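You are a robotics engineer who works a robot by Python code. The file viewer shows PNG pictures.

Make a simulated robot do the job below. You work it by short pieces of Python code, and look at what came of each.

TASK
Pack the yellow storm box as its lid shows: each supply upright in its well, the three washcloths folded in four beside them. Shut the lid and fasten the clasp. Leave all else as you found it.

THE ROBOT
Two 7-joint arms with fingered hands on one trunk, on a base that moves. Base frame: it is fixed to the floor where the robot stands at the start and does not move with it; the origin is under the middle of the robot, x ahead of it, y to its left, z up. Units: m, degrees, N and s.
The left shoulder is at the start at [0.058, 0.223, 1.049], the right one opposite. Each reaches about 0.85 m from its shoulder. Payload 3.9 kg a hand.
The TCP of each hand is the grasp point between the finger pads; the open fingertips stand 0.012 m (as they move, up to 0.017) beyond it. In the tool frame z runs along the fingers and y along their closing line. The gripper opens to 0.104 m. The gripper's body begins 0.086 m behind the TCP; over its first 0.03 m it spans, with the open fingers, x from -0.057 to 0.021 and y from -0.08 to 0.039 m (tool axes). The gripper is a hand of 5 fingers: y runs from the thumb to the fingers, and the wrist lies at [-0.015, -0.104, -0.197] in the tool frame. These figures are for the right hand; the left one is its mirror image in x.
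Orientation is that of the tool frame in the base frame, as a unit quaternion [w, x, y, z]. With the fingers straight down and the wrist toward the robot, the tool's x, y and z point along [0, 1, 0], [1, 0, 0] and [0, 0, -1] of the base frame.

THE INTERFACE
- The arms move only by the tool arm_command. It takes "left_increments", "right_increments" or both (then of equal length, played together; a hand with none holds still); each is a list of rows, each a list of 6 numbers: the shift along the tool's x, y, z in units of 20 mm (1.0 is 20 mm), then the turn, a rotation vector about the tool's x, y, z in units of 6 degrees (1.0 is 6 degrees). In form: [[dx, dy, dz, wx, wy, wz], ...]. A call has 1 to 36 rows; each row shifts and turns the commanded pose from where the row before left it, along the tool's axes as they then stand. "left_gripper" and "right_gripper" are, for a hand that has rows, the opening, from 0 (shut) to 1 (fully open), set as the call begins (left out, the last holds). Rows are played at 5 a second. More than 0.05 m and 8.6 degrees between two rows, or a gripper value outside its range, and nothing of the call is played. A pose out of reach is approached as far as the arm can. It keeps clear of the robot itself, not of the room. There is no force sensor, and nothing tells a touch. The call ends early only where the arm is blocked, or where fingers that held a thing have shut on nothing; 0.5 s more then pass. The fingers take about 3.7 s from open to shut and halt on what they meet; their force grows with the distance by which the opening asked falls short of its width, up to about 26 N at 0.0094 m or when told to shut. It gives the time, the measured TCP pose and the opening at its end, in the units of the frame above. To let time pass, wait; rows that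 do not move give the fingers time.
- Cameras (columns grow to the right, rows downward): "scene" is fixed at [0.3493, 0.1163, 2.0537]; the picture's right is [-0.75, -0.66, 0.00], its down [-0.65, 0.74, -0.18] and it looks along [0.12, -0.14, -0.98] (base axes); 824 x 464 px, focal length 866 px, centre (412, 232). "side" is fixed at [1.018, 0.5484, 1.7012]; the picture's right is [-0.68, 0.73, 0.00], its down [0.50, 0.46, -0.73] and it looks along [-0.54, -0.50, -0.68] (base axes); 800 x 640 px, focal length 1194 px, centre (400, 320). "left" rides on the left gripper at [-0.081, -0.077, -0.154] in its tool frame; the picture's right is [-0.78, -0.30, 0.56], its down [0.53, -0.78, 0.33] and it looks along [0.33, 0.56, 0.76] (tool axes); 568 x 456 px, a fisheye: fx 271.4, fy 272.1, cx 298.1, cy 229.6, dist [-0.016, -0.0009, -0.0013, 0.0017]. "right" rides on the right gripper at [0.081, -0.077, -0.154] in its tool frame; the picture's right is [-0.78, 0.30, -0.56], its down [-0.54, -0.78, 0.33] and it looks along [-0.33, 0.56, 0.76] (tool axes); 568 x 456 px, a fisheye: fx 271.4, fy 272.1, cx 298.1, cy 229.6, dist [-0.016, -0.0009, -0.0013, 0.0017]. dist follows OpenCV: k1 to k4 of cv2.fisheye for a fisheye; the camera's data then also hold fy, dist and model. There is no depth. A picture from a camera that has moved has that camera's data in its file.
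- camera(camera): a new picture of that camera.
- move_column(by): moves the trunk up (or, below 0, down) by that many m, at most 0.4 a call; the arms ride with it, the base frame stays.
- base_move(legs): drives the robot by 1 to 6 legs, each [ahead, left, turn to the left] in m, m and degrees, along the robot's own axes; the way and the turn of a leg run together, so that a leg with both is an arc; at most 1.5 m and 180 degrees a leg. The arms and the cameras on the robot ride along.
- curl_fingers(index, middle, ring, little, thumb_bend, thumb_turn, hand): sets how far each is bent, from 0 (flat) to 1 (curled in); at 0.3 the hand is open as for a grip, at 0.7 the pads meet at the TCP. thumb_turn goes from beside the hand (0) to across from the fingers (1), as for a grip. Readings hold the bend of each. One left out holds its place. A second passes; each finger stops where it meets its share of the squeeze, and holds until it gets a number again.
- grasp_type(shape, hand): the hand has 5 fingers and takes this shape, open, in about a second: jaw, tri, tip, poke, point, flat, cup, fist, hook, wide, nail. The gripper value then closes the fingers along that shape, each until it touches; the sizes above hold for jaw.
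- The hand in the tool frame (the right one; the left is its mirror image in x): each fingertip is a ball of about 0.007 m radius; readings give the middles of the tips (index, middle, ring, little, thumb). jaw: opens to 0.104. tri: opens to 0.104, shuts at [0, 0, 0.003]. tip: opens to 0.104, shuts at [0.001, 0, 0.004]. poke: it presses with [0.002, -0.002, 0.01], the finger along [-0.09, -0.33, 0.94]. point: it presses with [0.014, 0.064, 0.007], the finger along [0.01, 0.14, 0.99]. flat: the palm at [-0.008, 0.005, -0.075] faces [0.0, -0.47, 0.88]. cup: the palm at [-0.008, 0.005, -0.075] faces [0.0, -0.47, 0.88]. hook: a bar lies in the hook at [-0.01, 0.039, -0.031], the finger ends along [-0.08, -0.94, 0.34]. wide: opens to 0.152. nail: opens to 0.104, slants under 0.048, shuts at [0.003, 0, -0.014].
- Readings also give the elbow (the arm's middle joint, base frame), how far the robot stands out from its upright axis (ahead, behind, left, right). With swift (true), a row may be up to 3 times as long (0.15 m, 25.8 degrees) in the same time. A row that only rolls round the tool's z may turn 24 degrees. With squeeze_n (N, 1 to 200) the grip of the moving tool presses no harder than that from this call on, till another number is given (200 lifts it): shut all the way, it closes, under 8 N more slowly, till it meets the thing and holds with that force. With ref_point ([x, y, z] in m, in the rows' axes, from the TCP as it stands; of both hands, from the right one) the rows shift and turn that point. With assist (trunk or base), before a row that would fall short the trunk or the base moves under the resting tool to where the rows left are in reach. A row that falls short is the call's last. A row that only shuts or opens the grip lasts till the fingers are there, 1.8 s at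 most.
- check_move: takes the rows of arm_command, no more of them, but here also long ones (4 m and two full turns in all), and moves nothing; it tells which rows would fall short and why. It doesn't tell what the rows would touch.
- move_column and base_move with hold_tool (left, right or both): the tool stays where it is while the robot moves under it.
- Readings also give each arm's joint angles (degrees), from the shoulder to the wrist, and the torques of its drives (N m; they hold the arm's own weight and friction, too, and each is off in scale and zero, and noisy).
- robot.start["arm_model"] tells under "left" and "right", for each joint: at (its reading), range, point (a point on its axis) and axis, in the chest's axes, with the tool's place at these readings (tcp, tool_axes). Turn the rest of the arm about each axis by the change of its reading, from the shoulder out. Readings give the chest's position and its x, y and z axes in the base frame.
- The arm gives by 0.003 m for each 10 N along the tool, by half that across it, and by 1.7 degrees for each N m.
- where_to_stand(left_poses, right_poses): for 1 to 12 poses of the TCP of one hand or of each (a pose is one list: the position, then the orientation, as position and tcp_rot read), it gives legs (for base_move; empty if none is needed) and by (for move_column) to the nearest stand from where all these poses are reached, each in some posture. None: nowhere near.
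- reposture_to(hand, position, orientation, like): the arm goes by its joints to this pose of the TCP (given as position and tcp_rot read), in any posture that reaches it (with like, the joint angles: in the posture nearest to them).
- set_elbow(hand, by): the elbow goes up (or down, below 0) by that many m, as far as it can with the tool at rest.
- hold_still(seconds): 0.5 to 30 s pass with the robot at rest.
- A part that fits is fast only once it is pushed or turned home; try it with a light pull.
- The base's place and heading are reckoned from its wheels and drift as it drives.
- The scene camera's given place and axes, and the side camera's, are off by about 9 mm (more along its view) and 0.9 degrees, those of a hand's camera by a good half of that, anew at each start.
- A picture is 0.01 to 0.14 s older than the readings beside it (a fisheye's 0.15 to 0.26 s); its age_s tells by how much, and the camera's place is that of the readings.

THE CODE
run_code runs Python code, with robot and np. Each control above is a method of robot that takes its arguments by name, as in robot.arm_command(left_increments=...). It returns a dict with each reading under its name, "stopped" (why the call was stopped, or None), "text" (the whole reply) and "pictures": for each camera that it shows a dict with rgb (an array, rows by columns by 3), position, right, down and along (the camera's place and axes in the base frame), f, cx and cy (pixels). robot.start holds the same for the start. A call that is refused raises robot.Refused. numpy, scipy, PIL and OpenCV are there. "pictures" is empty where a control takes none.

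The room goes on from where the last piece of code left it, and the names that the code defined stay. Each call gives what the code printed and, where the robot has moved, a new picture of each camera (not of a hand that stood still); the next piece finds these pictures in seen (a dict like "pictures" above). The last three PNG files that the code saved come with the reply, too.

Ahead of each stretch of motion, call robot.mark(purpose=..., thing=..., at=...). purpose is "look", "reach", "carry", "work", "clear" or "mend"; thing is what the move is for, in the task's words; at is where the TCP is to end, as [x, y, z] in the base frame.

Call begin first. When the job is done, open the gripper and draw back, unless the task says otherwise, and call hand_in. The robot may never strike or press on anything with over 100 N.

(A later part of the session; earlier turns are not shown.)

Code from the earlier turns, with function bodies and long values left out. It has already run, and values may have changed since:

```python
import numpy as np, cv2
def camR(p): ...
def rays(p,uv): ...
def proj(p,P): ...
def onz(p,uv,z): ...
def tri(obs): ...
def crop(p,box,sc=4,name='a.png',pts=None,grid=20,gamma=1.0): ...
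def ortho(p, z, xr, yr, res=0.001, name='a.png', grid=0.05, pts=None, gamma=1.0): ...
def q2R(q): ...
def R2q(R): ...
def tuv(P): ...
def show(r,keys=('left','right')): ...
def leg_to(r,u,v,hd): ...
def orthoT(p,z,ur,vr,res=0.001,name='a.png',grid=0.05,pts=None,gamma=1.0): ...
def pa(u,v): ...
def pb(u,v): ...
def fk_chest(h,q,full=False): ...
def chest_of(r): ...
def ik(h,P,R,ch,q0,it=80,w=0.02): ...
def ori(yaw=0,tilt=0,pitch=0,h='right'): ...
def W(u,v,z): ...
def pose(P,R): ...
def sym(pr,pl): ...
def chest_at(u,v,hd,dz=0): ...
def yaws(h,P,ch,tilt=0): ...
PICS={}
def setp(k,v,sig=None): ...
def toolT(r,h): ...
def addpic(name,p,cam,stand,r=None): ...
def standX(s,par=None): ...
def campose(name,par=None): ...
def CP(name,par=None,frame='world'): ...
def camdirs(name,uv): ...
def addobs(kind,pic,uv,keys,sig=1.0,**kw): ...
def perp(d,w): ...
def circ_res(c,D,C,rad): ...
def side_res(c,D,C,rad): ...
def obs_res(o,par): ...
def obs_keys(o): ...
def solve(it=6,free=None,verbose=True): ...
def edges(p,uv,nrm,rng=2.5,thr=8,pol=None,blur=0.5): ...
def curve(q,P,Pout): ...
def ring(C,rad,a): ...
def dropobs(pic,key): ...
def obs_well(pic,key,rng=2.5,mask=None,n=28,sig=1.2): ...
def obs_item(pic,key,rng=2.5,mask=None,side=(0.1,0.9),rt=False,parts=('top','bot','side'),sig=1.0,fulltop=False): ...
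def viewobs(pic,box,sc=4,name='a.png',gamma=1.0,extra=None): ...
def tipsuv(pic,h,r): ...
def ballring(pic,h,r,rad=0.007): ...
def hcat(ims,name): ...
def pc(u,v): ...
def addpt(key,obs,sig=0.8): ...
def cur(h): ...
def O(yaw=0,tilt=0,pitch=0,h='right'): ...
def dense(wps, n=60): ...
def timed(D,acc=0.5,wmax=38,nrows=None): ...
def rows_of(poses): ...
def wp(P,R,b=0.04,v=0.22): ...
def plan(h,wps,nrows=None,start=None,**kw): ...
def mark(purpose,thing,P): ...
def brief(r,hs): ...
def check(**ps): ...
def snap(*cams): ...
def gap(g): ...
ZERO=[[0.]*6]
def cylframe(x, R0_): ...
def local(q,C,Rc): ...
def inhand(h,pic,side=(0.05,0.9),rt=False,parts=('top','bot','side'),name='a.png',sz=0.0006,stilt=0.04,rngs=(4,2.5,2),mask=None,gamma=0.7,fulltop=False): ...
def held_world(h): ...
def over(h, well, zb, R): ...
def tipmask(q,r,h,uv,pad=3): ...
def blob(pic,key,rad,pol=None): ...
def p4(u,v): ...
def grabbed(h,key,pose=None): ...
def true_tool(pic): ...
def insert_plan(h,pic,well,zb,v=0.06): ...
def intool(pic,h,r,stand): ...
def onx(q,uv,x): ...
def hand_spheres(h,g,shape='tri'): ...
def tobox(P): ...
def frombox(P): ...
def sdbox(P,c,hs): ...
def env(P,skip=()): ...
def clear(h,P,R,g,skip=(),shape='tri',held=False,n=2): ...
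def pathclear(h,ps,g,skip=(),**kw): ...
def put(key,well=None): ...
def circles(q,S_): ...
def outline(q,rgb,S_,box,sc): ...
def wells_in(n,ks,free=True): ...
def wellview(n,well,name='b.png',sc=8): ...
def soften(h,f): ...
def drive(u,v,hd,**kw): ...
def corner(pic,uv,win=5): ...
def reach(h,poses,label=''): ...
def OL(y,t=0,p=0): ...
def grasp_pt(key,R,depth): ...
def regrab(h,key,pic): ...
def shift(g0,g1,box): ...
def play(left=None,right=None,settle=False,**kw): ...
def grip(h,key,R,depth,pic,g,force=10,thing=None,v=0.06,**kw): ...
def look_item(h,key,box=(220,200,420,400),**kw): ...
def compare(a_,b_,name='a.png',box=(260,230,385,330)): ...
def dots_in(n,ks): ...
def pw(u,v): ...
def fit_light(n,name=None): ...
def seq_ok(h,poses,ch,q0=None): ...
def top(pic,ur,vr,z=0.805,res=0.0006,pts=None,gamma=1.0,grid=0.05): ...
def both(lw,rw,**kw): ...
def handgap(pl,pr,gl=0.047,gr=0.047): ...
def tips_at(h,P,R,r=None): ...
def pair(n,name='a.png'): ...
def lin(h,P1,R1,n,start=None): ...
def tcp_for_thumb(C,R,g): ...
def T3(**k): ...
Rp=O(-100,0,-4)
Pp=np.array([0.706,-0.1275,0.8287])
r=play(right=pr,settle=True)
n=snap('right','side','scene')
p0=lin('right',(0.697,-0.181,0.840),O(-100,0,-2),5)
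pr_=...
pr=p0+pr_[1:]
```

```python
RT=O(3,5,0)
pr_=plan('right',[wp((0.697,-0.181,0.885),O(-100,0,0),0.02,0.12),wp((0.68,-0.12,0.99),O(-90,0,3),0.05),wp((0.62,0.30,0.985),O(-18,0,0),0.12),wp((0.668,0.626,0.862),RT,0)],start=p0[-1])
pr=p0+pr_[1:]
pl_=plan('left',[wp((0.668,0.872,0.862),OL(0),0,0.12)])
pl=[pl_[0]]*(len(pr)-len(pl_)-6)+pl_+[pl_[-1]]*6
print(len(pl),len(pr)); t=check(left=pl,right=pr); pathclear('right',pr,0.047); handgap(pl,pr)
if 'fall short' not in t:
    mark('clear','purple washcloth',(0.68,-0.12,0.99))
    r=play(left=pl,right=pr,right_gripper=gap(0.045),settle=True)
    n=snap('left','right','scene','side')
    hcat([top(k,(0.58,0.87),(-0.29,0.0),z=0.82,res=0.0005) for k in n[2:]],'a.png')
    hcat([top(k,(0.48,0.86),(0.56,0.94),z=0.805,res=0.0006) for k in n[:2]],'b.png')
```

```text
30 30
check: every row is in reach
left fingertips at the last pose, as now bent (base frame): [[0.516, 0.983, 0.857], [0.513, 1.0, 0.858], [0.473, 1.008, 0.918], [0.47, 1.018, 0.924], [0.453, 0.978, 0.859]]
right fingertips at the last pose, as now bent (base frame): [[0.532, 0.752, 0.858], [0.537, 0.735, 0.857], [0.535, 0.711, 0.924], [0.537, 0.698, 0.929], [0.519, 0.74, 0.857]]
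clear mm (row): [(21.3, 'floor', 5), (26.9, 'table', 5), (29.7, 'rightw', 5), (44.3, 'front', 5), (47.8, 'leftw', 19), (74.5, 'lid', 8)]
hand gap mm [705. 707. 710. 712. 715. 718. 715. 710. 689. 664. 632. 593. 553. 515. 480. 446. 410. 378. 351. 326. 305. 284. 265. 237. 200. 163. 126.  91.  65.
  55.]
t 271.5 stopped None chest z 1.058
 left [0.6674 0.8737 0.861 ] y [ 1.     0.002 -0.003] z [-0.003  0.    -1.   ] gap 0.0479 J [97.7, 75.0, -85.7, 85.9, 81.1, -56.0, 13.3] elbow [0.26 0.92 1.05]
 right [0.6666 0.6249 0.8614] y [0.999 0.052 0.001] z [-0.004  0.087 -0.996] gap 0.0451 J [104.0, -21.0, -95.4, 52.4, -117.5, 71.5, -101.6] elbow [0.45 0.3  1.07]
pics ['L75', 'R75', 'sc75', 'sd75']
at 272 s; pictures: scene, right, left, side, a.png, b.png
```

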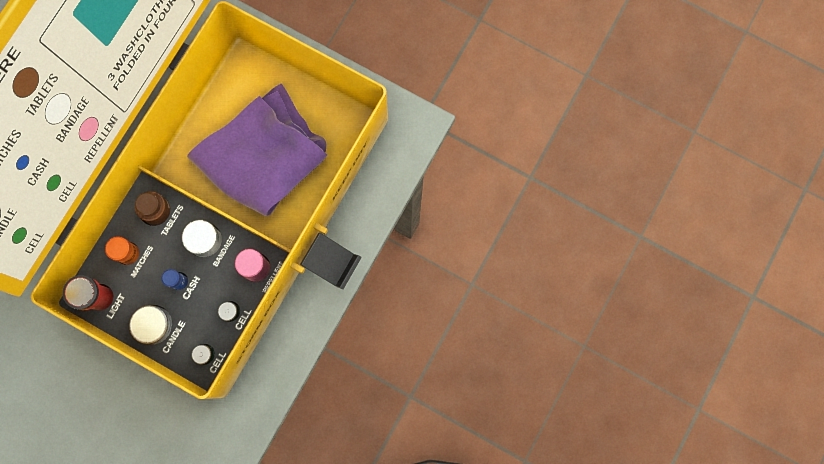

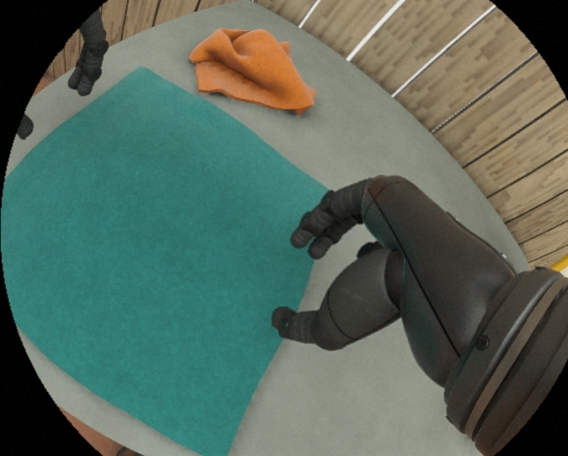

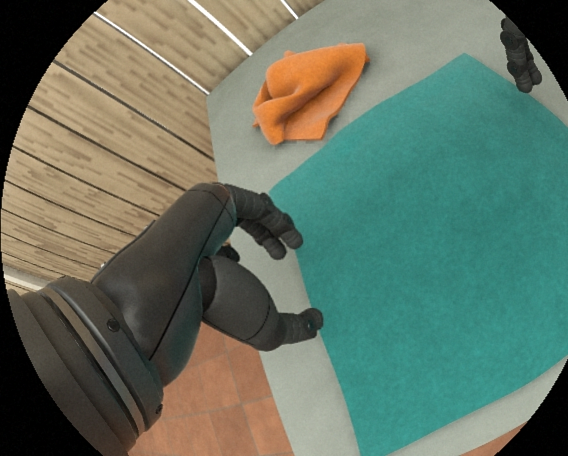

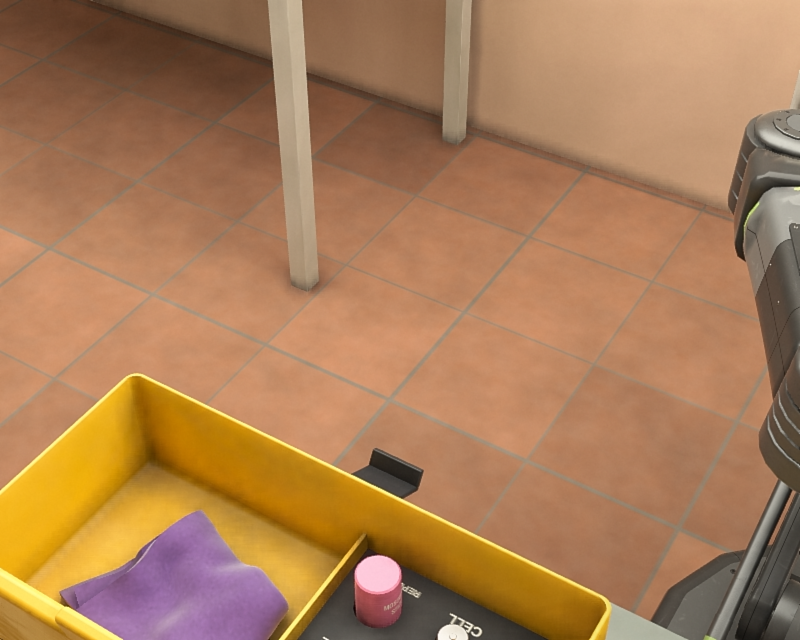

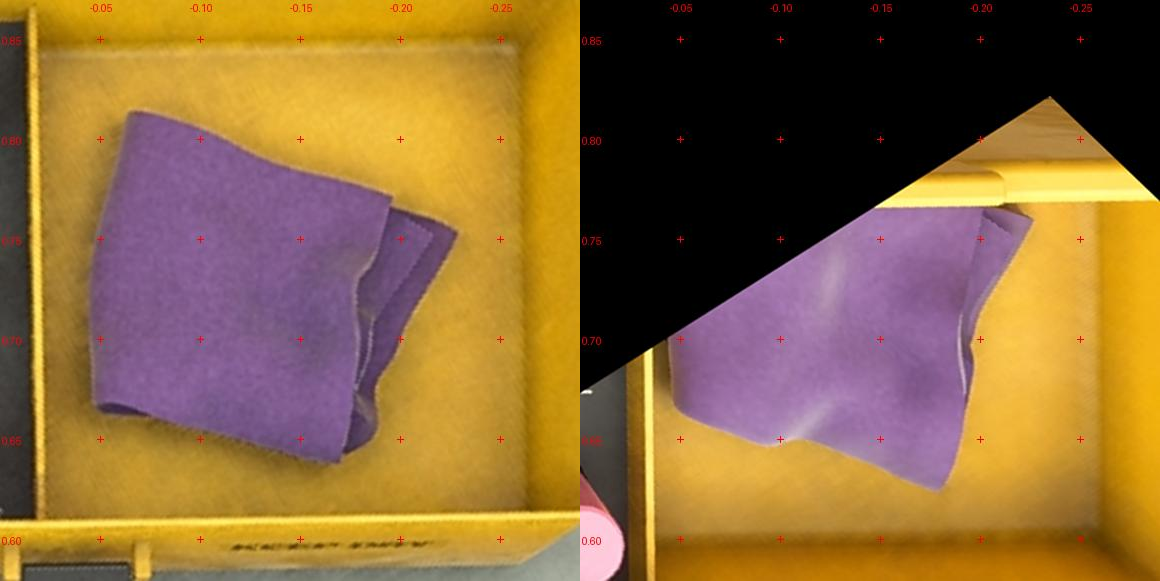

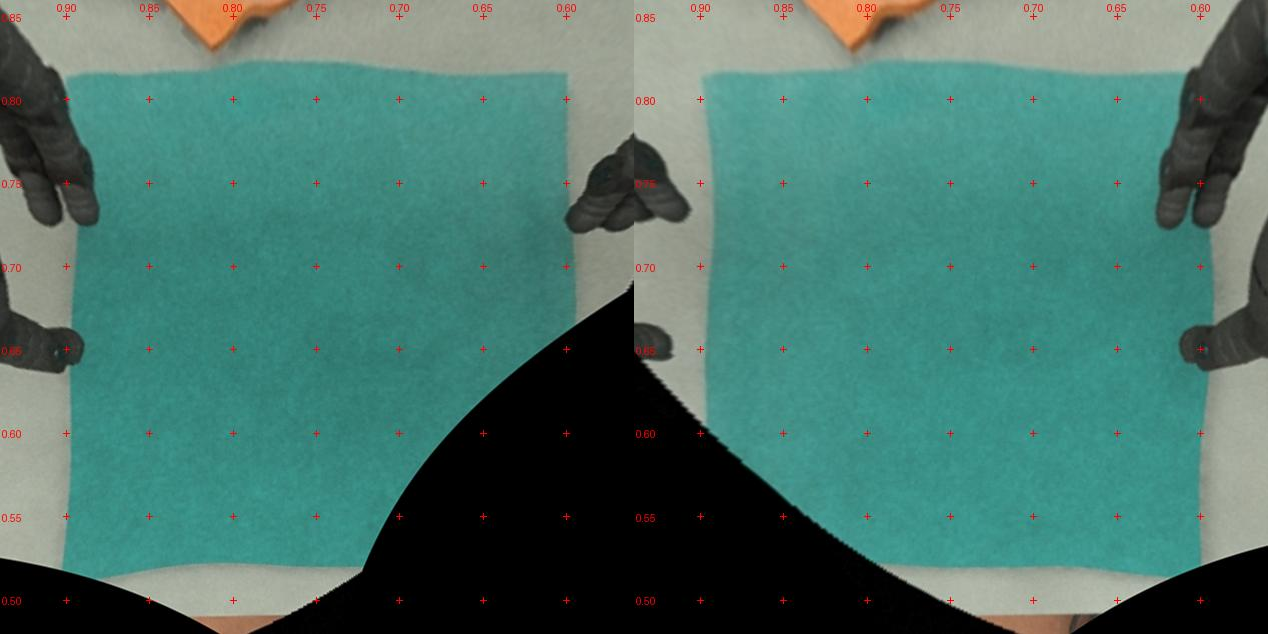

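```python
GL=np.array([0.6685,0.8685,0.8128]); GR=np.array([0.6685,0.6235,0.8128])
pl,pr=both([wp(GL,OL(0),0,0.09)],[wp(GR,RT,0,0.09)])
mark('reach','teal washcloth',GR)
r=play(left=pl,right=pr)
mark('work','teal washcloth',GR)
r=play(left=ZERO,right=ZERO,left_gripper=0,right_gripper=0,settle=True)
print(r['left_fingertips'],r['right_fingertips'])
n=snap('left','right')
hcat([top(k,(0.48,0.86),(0.56,0.94),z=0.805,res=0.0006) for k in n[:2]],'a.png')
```

```text
t 272.8 stopped None chest z 1.058
 left [0.6686 0.8683 0.8148] y [1.    0.002 0.003] z [ 0.003 -0.    -1.   ] gap 0.0479 J [92.6, 74.3, -87.5, 86.0, 78.8, -49.3, 15.7] elbow [0.26 0.92 1.04]
 right [0.6687 0.6243 0.8142] y [0.999 0.052 0.001] z [-0.003  0.089 -0.996] gap 0.0451 J [97.3, -21.2, -95.6, 51.1, -124.0, 69.5, -100.9] elbow [0.45 0.3  1.03]
t 276.2 stopped None chest z 1.058
 left [0.6696 0.8677 0.8171] y [1.    0.005 0.006] z [ 0.006 -0.001 -1.   ] gap 0.0000 J [92.7, 74.3, -87.4, 85.9, 78.9, -49.3, 15.6] elbow [0.26 0.92 1.04]
 right [0.6695 0.6239 0.8149] y [0.999 0.052 0.004] z [-0.001  0.089 -0.996] gap 0.0000 J [97.4, -21.3, -95.5, 50.9, -124.0, 69.5, -101.0] elbow [0.45 0.3  1.03]
[[-0.0093, 0.0031, 0.0041], [0.0083, 0.0042, 0.0036], [0.0235, -0.0066, -0.0613], [0.0364, -0.0076, -0.0675], [0.0005, -0.013, 0.0029]] [[0.0105, 0.0018, 0.0044], [-0.0078, 0.0025, 0.0042], [-0.0248, -0.0058, -0.0644], [-0.0362, -0.0058, -0.0697], [0.0011, -0.01, 0.0039]]
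pics ['L76', 'R76']
at 276 s; pictures: scene, right, left, side, a.png
```

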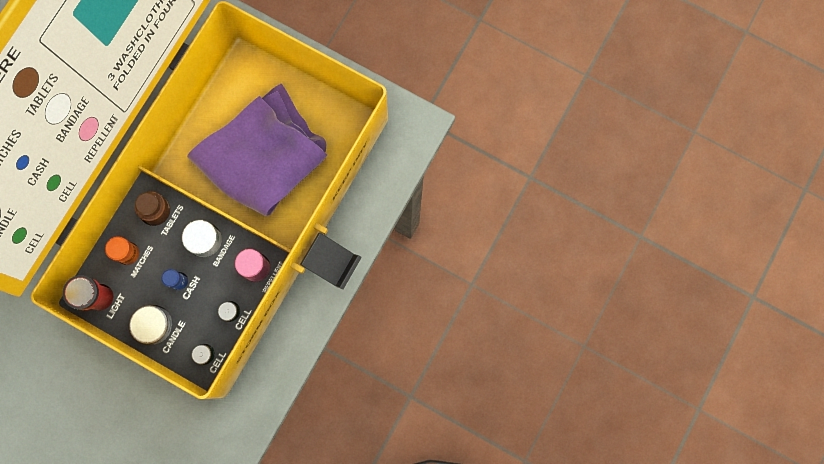

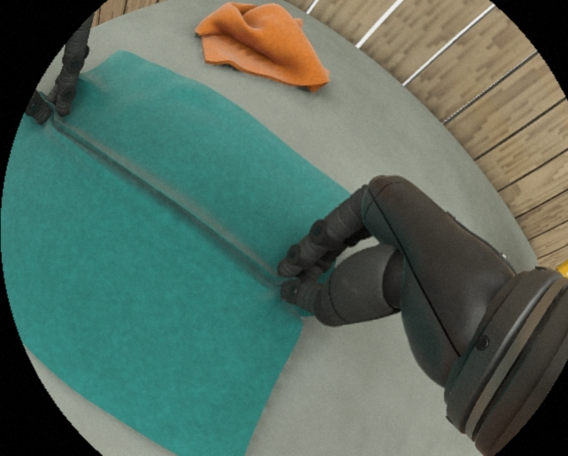

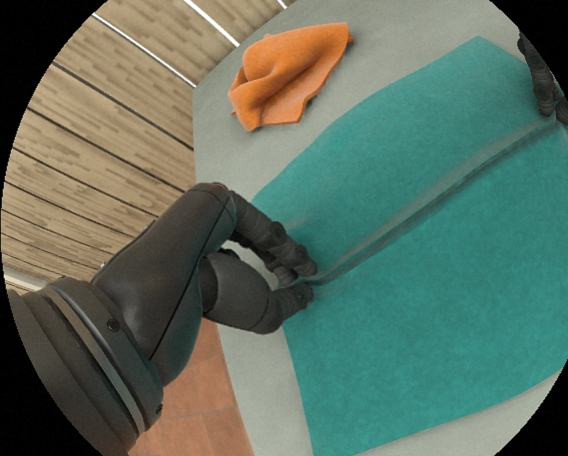

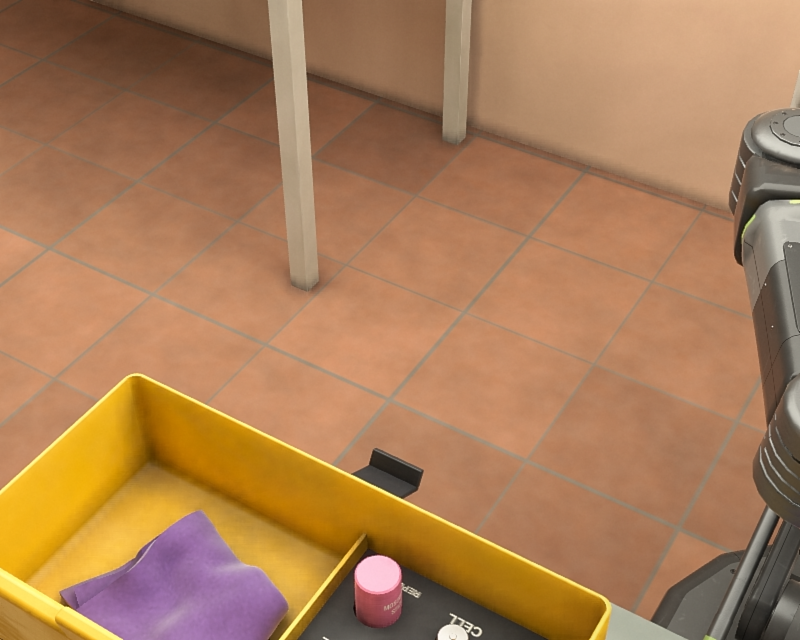

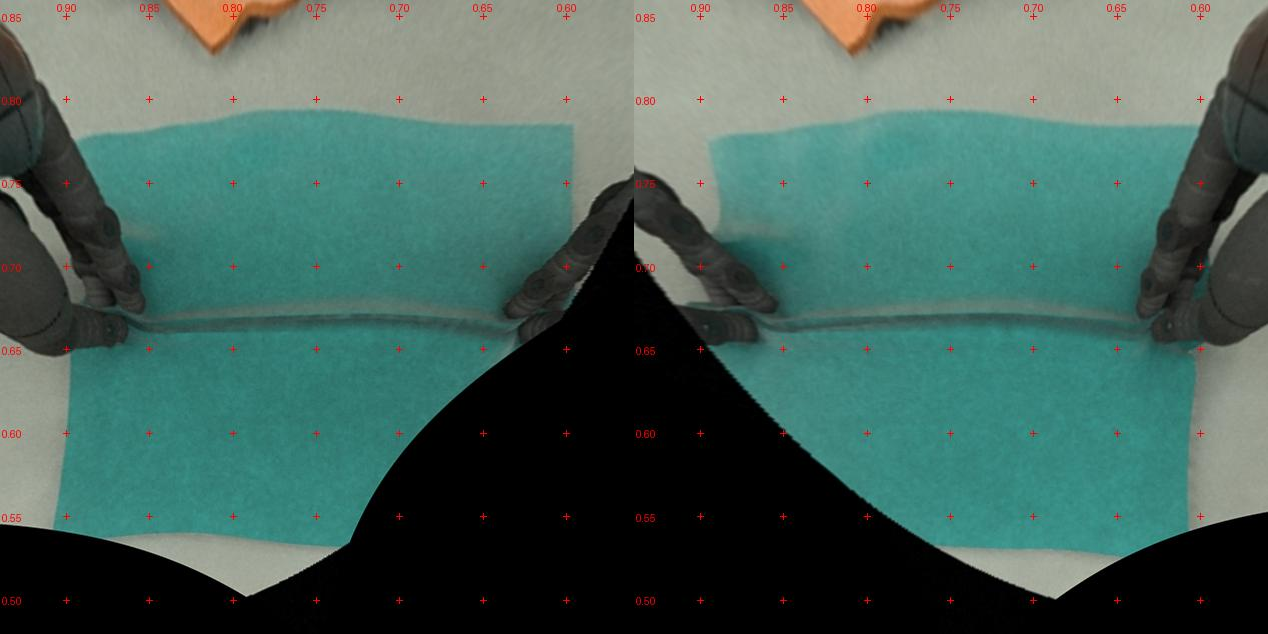

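```python
D=0.2445
path=[((0.669,0.622,0.93),0.04,0.15,(3,5,0)),((0.685,0.585,0.99),0.05,0.18,(3,5,2)),((0.792,0.290,0.982),0.03,0.2,(0,0,6)),((0.745,0.290,0.936),0.02,0.13,(0,0,8)),((0.680,0.290,0.913),0.03,0.13,(0,0,8)),((0.625,0.290,0.870),0.03,0.13,(0,0,8)),((0.577,0.290,0.828),0,0.13,(0,0,8))]
rw=[wp(P,O(*a),b,v) for P,b,v,a in path]
pr=plan('right',rw,acc=0.3)
# the left hand keeps its offset to the right one
P0l,R0l=cur('left'); off=P0l-pr[0][0]; N=len(pr)-1
def pitch_of(R): return np.degrees(np.arcsin(R[2,1]))
pl=[(P+off+(np.array([0,D,0])-off)*min(1,i/4),OL(0,0,pitch_of(R))) for i,(P,R) in enumerate(pr)]; pl[0]=(P0l,R0l)
print(len(pr)); t=check(left=pl,right=pr); pathclear('right',pr,0.0,skip=('table',)); handgap(pl,pr)
if 'fall short' not in t:
    mark('work','teal washcloth',(0.577,0.29,0.828))
    r=play(left=pl,right=pr,settle=True)
    n=snap('left','right')
    hcat([top(k,(0.48,0.78),(0.20,0.62),z=0.809,res=0.0006) for k in n],'a.png')
```

```text
26
check: every row is in reach
left fingertips at the last pose, as now bent (base frame): [[0.464, 0.626, 0.82], [0.462, 0.644, 0.82], [0.44, 0.655, 0.883], [0.436, 0.667, 0.889], [0.448, 0.633, 0.819]]
right fingertips at the last pose, as now bent (base frame): [[0.509, 0.405, 0.823], [0.514, 0.387, 0.823], [0.499, 0.367, 0.889], [0.501, 0.356, 0.895], [0.5, 0.394, 0.821]]
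clear mm (row): [(26.0, 'leftw', 24), (26.8, 'front', 25), (46.5, 'foam', 25), (69.6, 'floor', 25), (75.2, 'cell2', 24), (82.5, 'lid', 14)]
hand gap mm [53. 54. 54. 54. 54. 54. 54. 52. 50. 47. 45. 43. 40. 38. 35. 34. 34. 34. 34. 34. 34. 34. 34. 34. 34. 34.]
t 281.7 stopped None chest z 1.058
 left [0.574  0.5337 0.824 ] y [0.991 0.001 0.136] z [ 0.136  0.004 -0.991] gap 0.0000 J [96.5, 48.7, -96.3, 131.6, 37.3, -81.9, 88.8] elbow [0.38 0.84 1.03]
 right [0.577  0.2892 0.8278] y [0.99  0.006 0.139] z [ 0.139  0.001 -0.99 ] gap 0.0000 J [101.2, 39.1, -100.4, 128.6, -140.6, 83.9, -84.7] elbow [ 0.42 -0.03  1.05]
pics ['L77', 'R77']
at 282 s; pictures: scene, right, left, side, a.png
```

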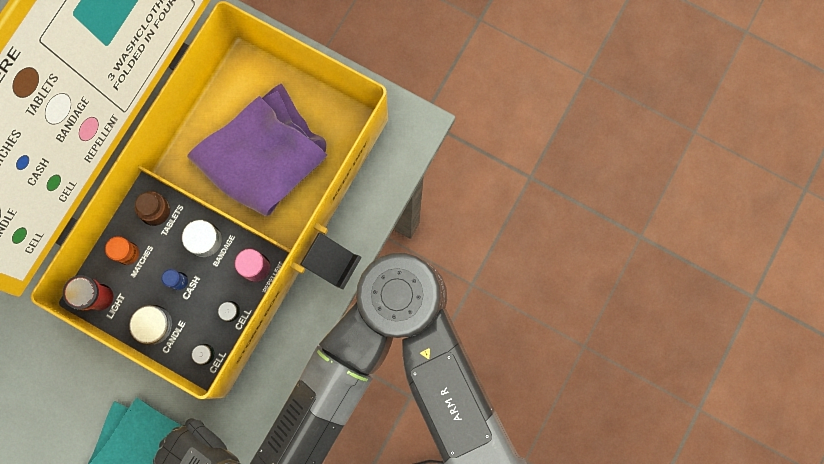

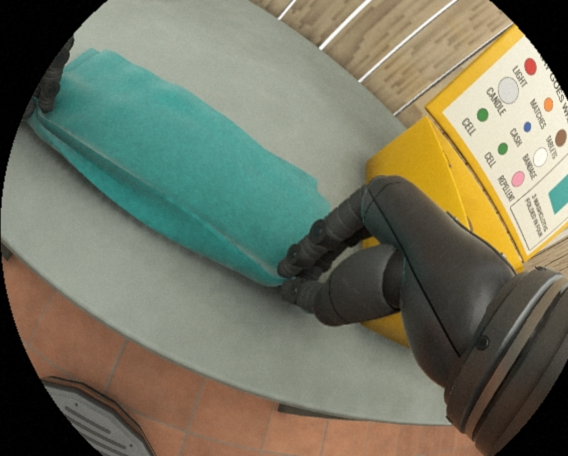

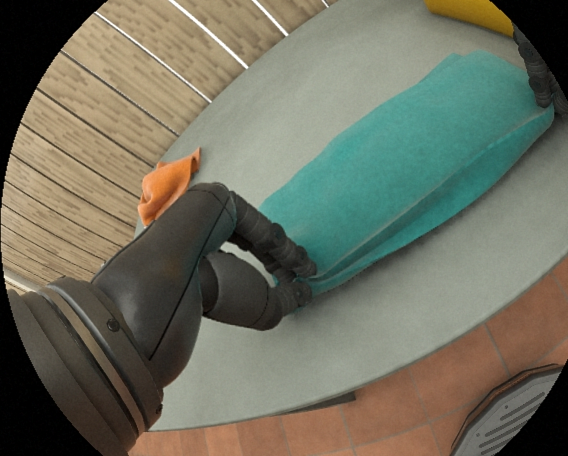

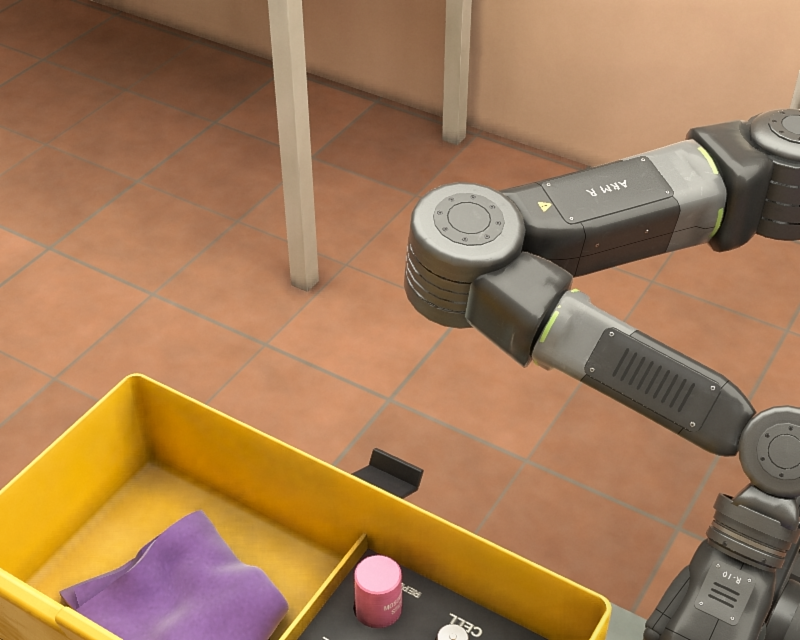

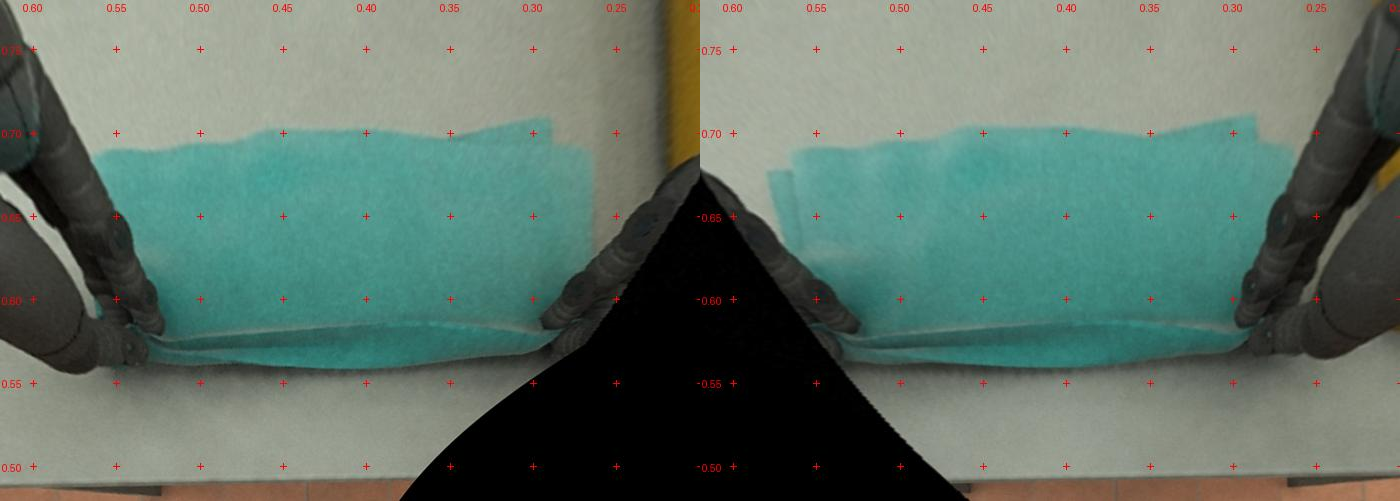

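```python
p0l=lin('left',(0.563,0.534,0.829),OL(0,0,8),4); p0r=lin('right',(0.565,0.2895,0.829),O(0,0,8),4)
lw=[wp((0.558,0.545,0.885),OL(0,0,5),0.03),wp((0.70,0.80,0.93),OL(0,0,0),0)]
rw=[wp((0.560,0.293,0.885),O(-5,0,5),0.03),wp((0.617,0.435,0.872),O(-90),0)]
pr_=plan('right',rw,start=p0r[-1]); pl_=plan('left',lw,start=p0l[-1])
pl=p0l+pl_[1:]; pr=p0r+pr_[1:]; pl=pl+[pl[-1]]*(len(pr)-len(pl)); print(len(pl),len(pr))
t=check(left=pl,right=pr); pathclear('right',pr,0.05); pathclear('left',pl,0.047); handgap(pl,pr)
if 'fall short' not in t:
    mark('reach','teal washcloth',(0.617,0.435,0.872))
    r=play(left=pl,right=pr,left_gripper=gap(0.047),right_gripper=gap(0.052),settle=True)
    n=snap('left','right','scene')
    hcat([top(k,(0.50,0.76),(0.22,0.62),z=0.809,res=0.0006) for k in n[1:]],'a.png')
```

```text
20 20
check: every row is in reach
left fingertips at the last pose, as now bent (base frame): [[0.538, 0.911, 0.925], [0.535, 0.93, 0.923], [0.523, 0.944, 0.994], [0.52, 0.955, 0.999], [0.523, 0.919, 0.926]]
right fingertips at the last pose, as now bent (base frame): [[0.53, 0.545, 0.867], [0.513, 0.541, 0.867], [0.495, 0.546, 0.937], [0.483, 0.544, 0.941], [0.519, 0.555, 0.867]]
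clear mm (row): [(11.4, 'table', 1), (25.7, 'leftw', 1), (26.2, 'front', 1), (45.8, 'foam', 1)]
clear mm (row): [(8.4, 'table', 1), (97.1, 'orange', 14), (251.7, 'leftw', 1), (252.0, 'front', 1), (289.4, 'foam', 4)]
hand gap mm [ 34.  34.  34.  34.  35.  34.  34.  46.  64.  83. 105. 129. 155. 172. 175. 166. 145. 126. 115. 111.]
t 286.7 stopped None chest z 1.058
 left [0.7027 0.8005 0.9291] y [ 1.    -0.005 -0.004] z [-0.004  0.002 -1.   ] gap 0.0476 J [107.4, 65.0, -86.7, 85.3, 79.1, -66.0, 21.9] elbow [0.31 0.9  1.07]
 right [0.6181 0.4353 0.8717] y [ 0.001 -1.     0.   ] z [ 0.  0. -1.] gap 0.0521 J [111.2, -15.4, -106.1, 53.8, -85.3, 115.2, -26.4] elbow [0.46 0.27 1.1 ]
pics ['L78', 'R78', 'sc78']
at 287 s; pictures: scene, right, left, side, a.png
```

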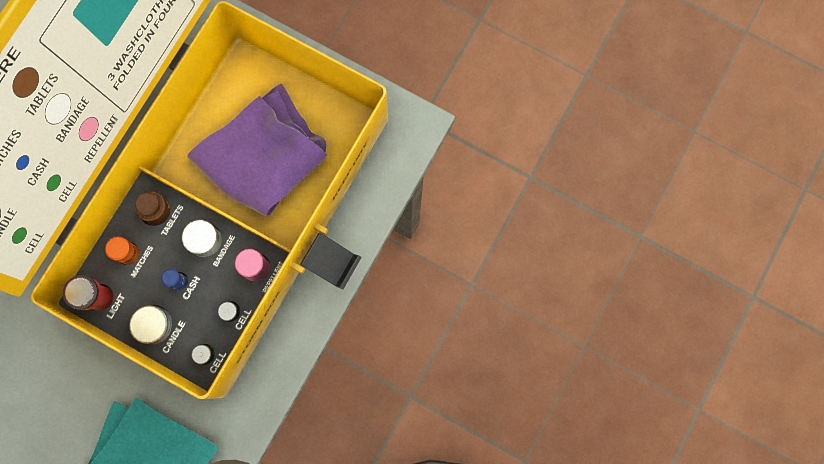

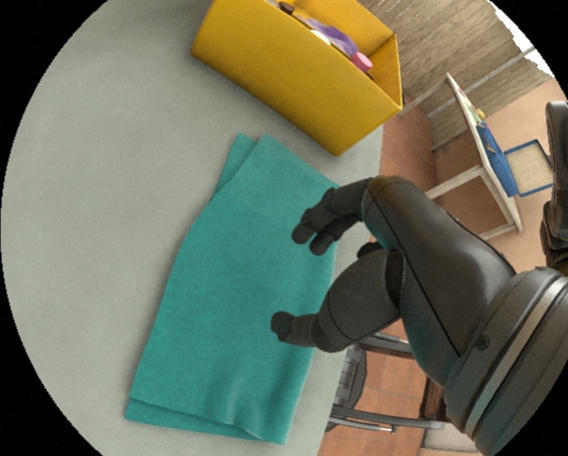

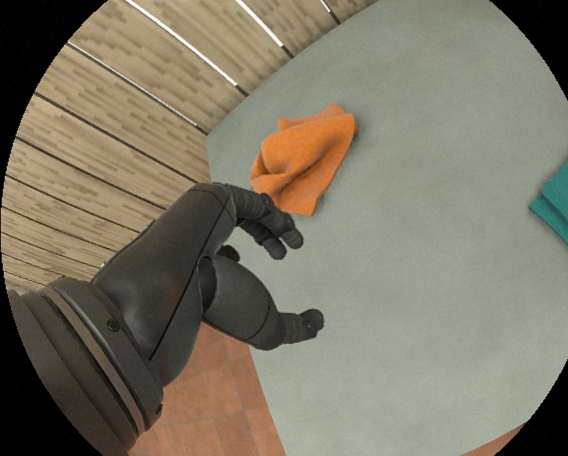

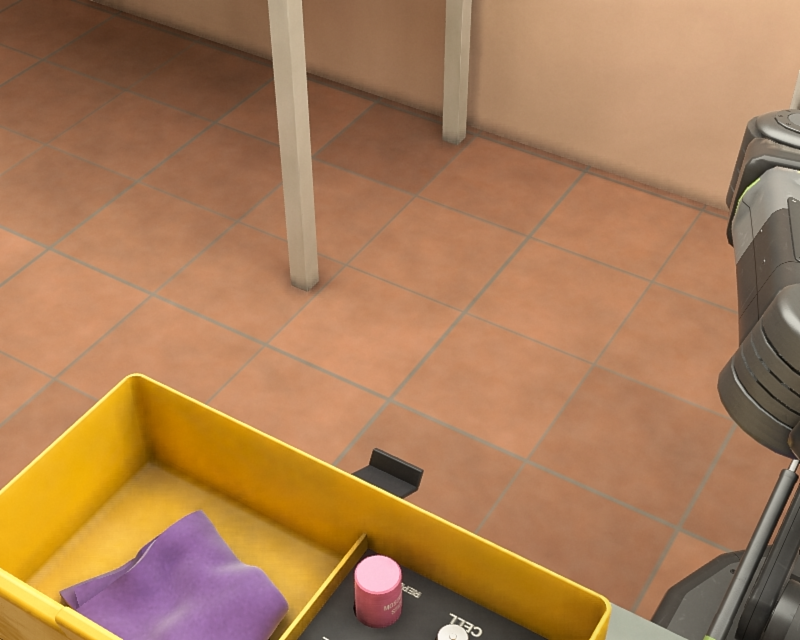

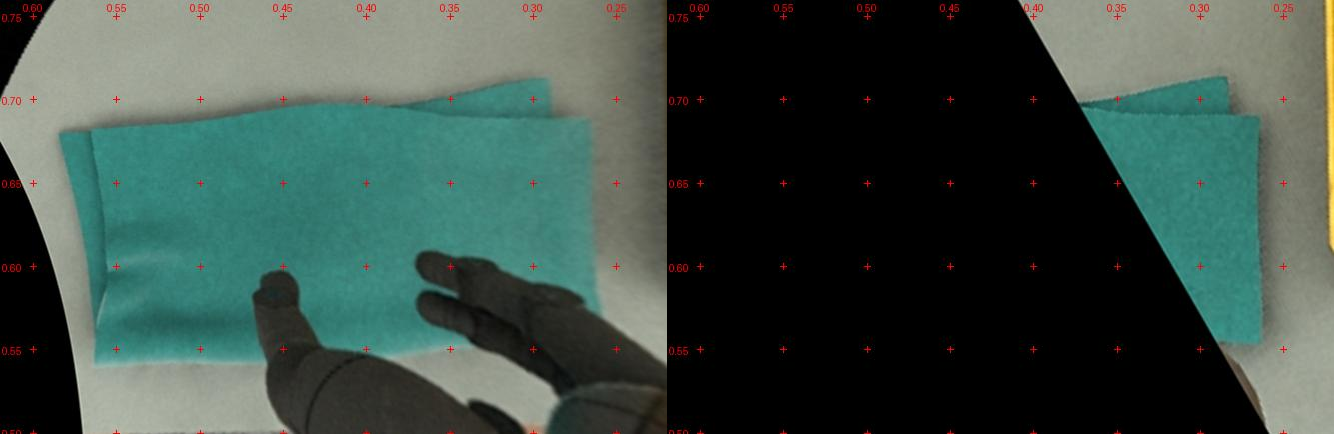

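```python
GR=np.array([0.615,0.438,0.8155])
pr=plan('right',[wp(GR,O(-87),0,0.09)])
t=check(right=pr)
if 'fall short' not in t:
    mark('reach','teal washcloth',GR)
    r=play(right=pr)
    mark('work','teal washcloth',GR)
    r=play(right=ZERO,right_gripper=0,settle=True)
    print(r['right_fingertips'])
    n=snap('right','scene')
    hcat([top(k,(0.50,0.76),(0.22,0.62),z=0.809,res=0.0006) for k in n],'a.png')
```

```text
check: every row is in reach
right fingertips at the last pose, as now bent (base frame): [[0.533, 0.517, 0.811], [0.516, 0.513, 0.811], [0.491, 0.548, 0.87], [0.48, 0.546, 0.877], [0.508, 0.58, 0.812]]
t 288.4 stopped None chest z 1.058
 right [0.6146 0.4377 0.817 ] y [ 0.049 -0.999  0.004] z [ 0.004 -0.004 -1.   ] gap 0.0521 J [102.8, -14.8, -103.4, 55.7, -94.9, 113.8, -25.5] elbow [0.47 0.27 1.06]
t 291.6 stopped None chest z 1.058
 right [0.6147 0.4386 0.8177] y [ 0.049 -0.999 -0.001] z [ 0.006  0.002 -1.   ] gap 0.0000 J [102.9, -14.6, -103.3, 55.9, -94.9, 113.7, -25.4] elbow [0.47 0.27 1.06]
[[0.0105, 0.0034, 0.0038], [-0.0089, 0.0041, 0.004], [-0.0246, -0.0068, -0.0595], [-0.036, -0.0067, -0.0667], [-0.0001, -0.0139, 0.004]]
pics ['R79', 'sc79']
at 292 s; pictures: scene, right, side, a.png
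```

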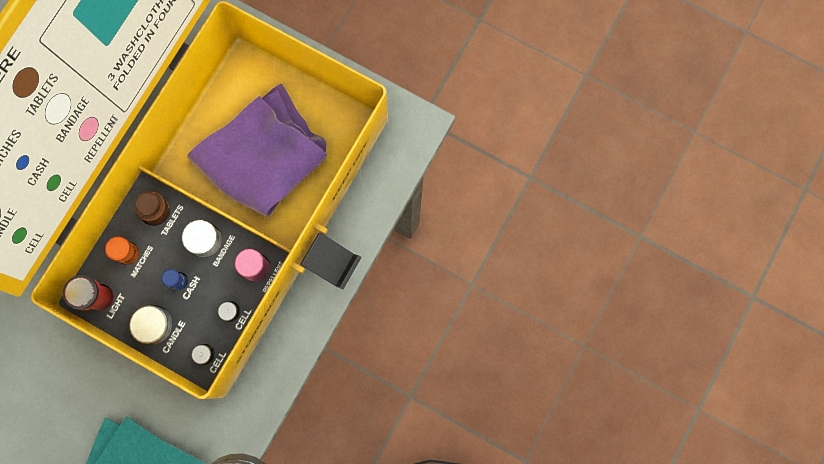

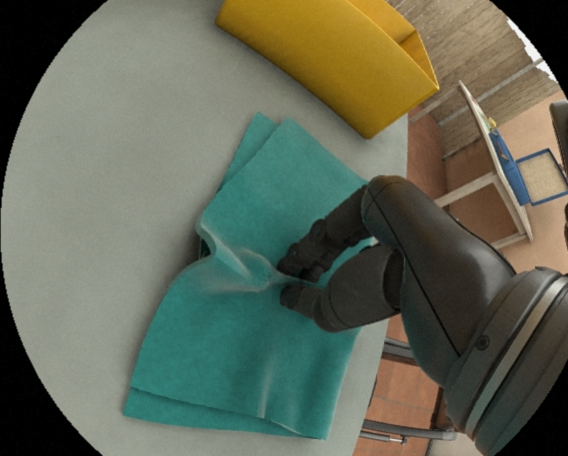

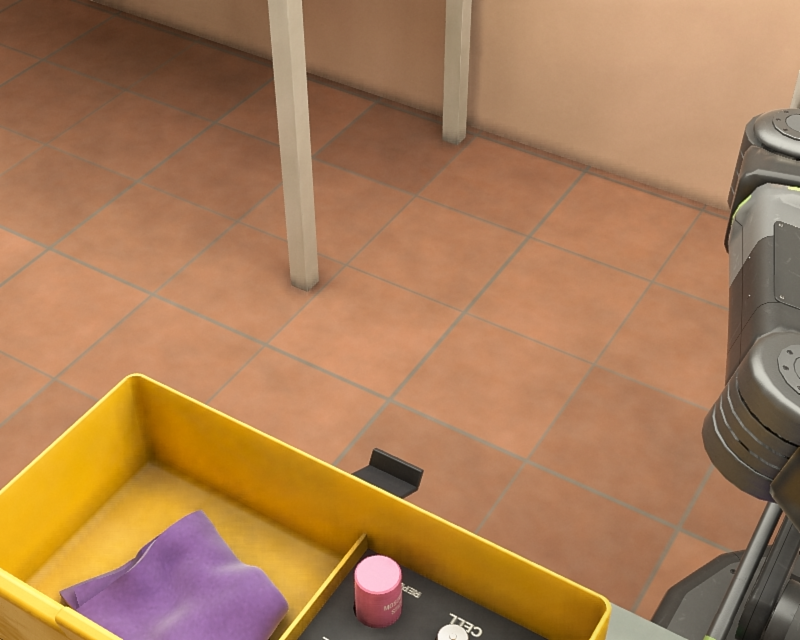

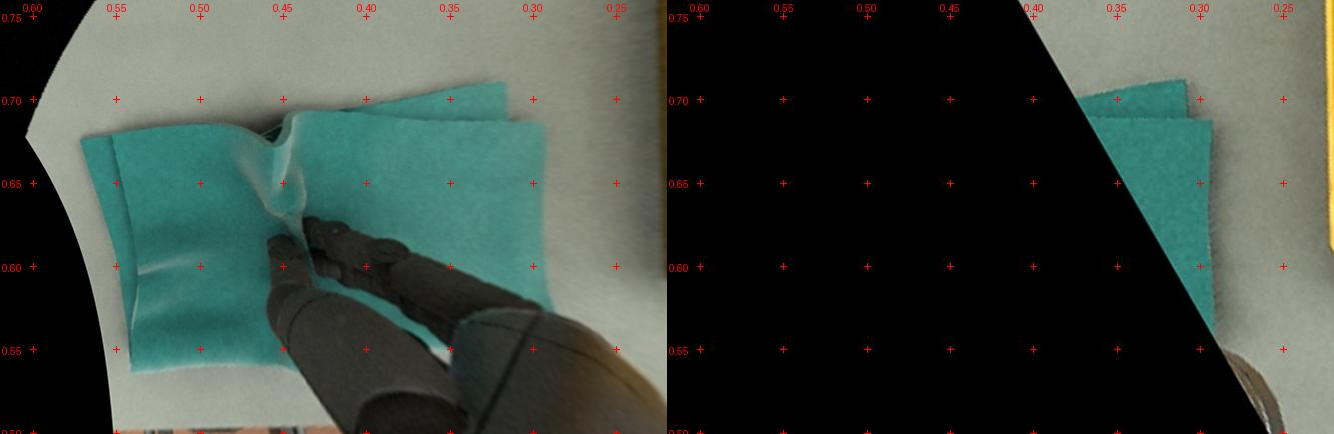

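```python
pr=plan('right',[wp((0.617,0.436,0.96),O(-87),0.05,0.13),wp((0.635,0.345,1.13),O(-89,0,0),0.07,0.2),wp((0.70,-0.0,1.13),O(-92,0,6),0.06,0.2),wp((0.715,-0.11,1.085),O(-95,0,6),0,0.16)],acc=0.35)
t=check(right=pr); pathclear('right',pr,0.0,skip=('table',)); print(len(pr))
if 'fall short' not in t:
    mark('carry','teal washcloth',(0.715,-0.11,1.085))
    r=play(right=pr,settle=True)
    n=snap('right','scene','side')
    crop(PICS[n[2]]['p'],(40,300,340,640),3,'a.png',gamma=0.8)
```

```text
check: every row is in reach
right fingertips at the last pose, as now bent (base frame): [[0.734, 0.027, 1.079], [0.715, 0.024, 1.079], [0.698, 0.04, 1.143], [0.687, 0.04, 1.149], [0.722, 0.043, 1.077]]
clear mm (row): [(96.2, 'lid', 24), (180.1, 'leftw', 4), (182.8, 'front', 4), (185.6, 'foam', 1), (188.4, 'floor', 1), (198.2, 'back', 24)]
25
t 297.6 stopped None chest z 1.058
 right [ 0.7169 -0.1101  1.0821] y [-0.084 -0.991  0.107] z [-0.019 -0.106 -0.994] gap 0.0000 J [131.9, 26.6, -131.4, 33.5, -97.8, 101.3, -94.3] elbow [0.41 0.03 1.2 ]
pics ['R80', 'sc80', 'sd80']
at 298 s; pictures: scene, right, side, a.png
```

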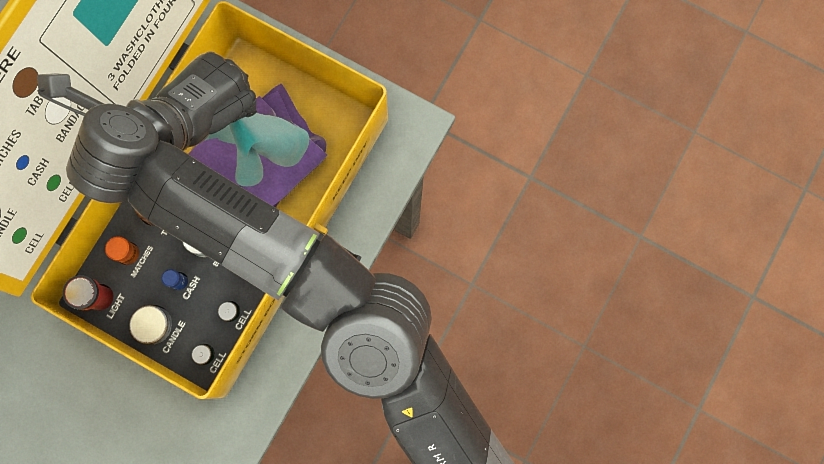

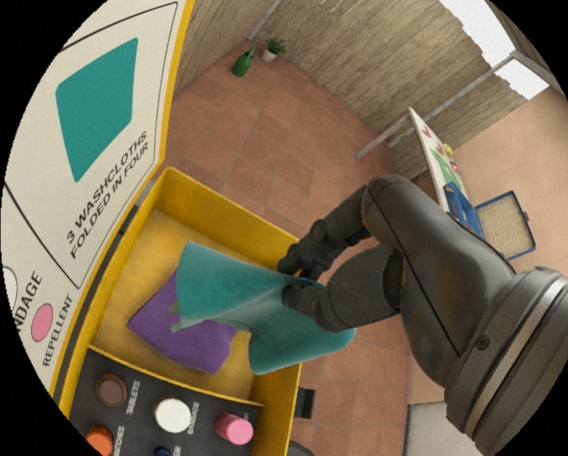

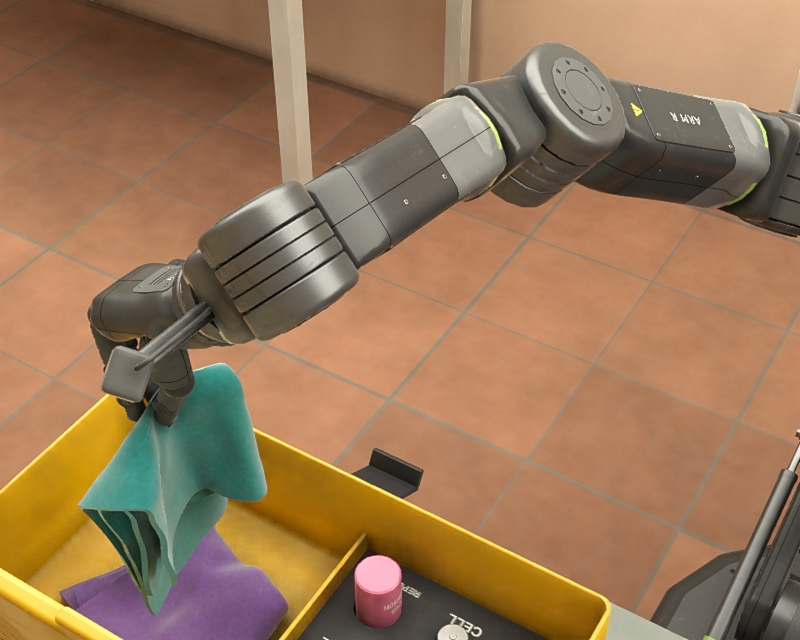

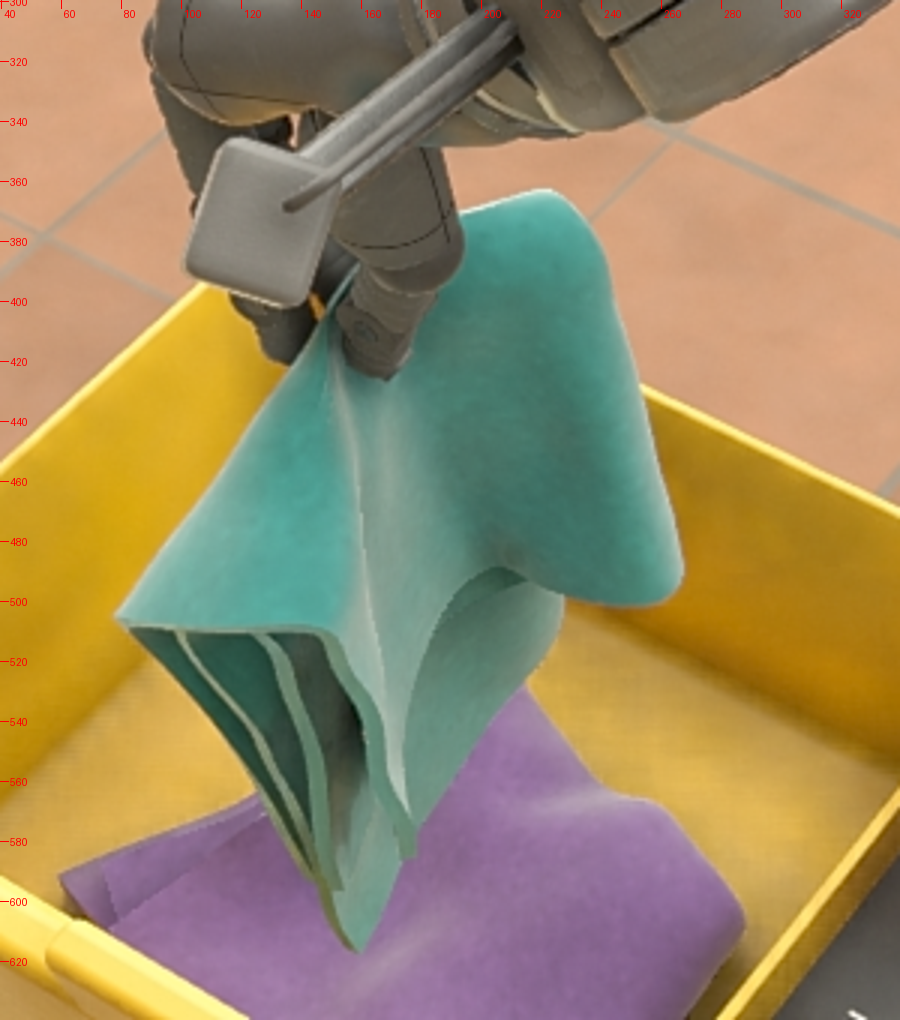

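```python
print('fold far',T3(sd80=(79,506),R80=(187,241)))
print('lead far corner',T3(sd80=(159,616),R80=(172,331)))
print('trail far corner',T3(sd80=(176,585),R80=(183,326)))
print('trail near',T3(sd80=(262,497),R80=(257,374)),T3(sd80=(262,497),sc80=(246,186)))
print('fold near',T3(sd80=(225,364),R80=(355,335)))
print('lead near',T3(sd80=(226,505),sc80=(292,165)))
for z in (0.93,0.96): print(z,onz(CP('sc80'),(308,140),z),onz(CP('sc80'),(292,165),z))
print('purple fold near',T3(sd75=(288,607),sc75=(268,214)),'top near corner',T3(sd75=(199,511),sc75=(311,172)))
crop(PICS['sc80']['p'],(190,70,340,220),6,'a.png',gamma=0.8)
crop(PICS['R80']['p'],(120,220,380,400),4,'b.png',gamma=0.7)
```

```text
fold far (array([ 0.7943, -0.1106,  1.0544]), array([0.0005, 0.0005]))
lead far corner (array([ 0.7691, -0.0742,  0.9237]), array([0.0089, 0.0089]))
trail far corner (array([ 0.7553, -0.0768,  0.9401]), array([0.0006, 0.0006]))
trail near (array([ 0.6805, -0.0485,  0.9847]), array([0.0005, 0.0005])) (array([ 0.6728, -0.054 ,  0.9731]), array([0.001, 0.001]))
fold near (array([ 0.6634, -0.0828,  1.0922]), array([0.0026, 0.0026]))
lead near (array([ 0.6536, -0.1166,  0.9007]), array([0.0009, 0.0009]))
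0.93 [ 0.6463 -0.153   0.93  ] [ 0.6468 -0.1128  0.93  ]
0.96 [ 0.6389 -0.1471  0.96  ] [ 0.6394 -0.1081  0.96  ]
purple fold near (array([ 0.6658, -0.0496,  0.8182]), array([0.001, 0.001])) top near corner (array([ 0.6433, -0.1413,  0.8598]), array([0.0143, 0.0143]))
at 298 s; pictures: a.png, b.png
```

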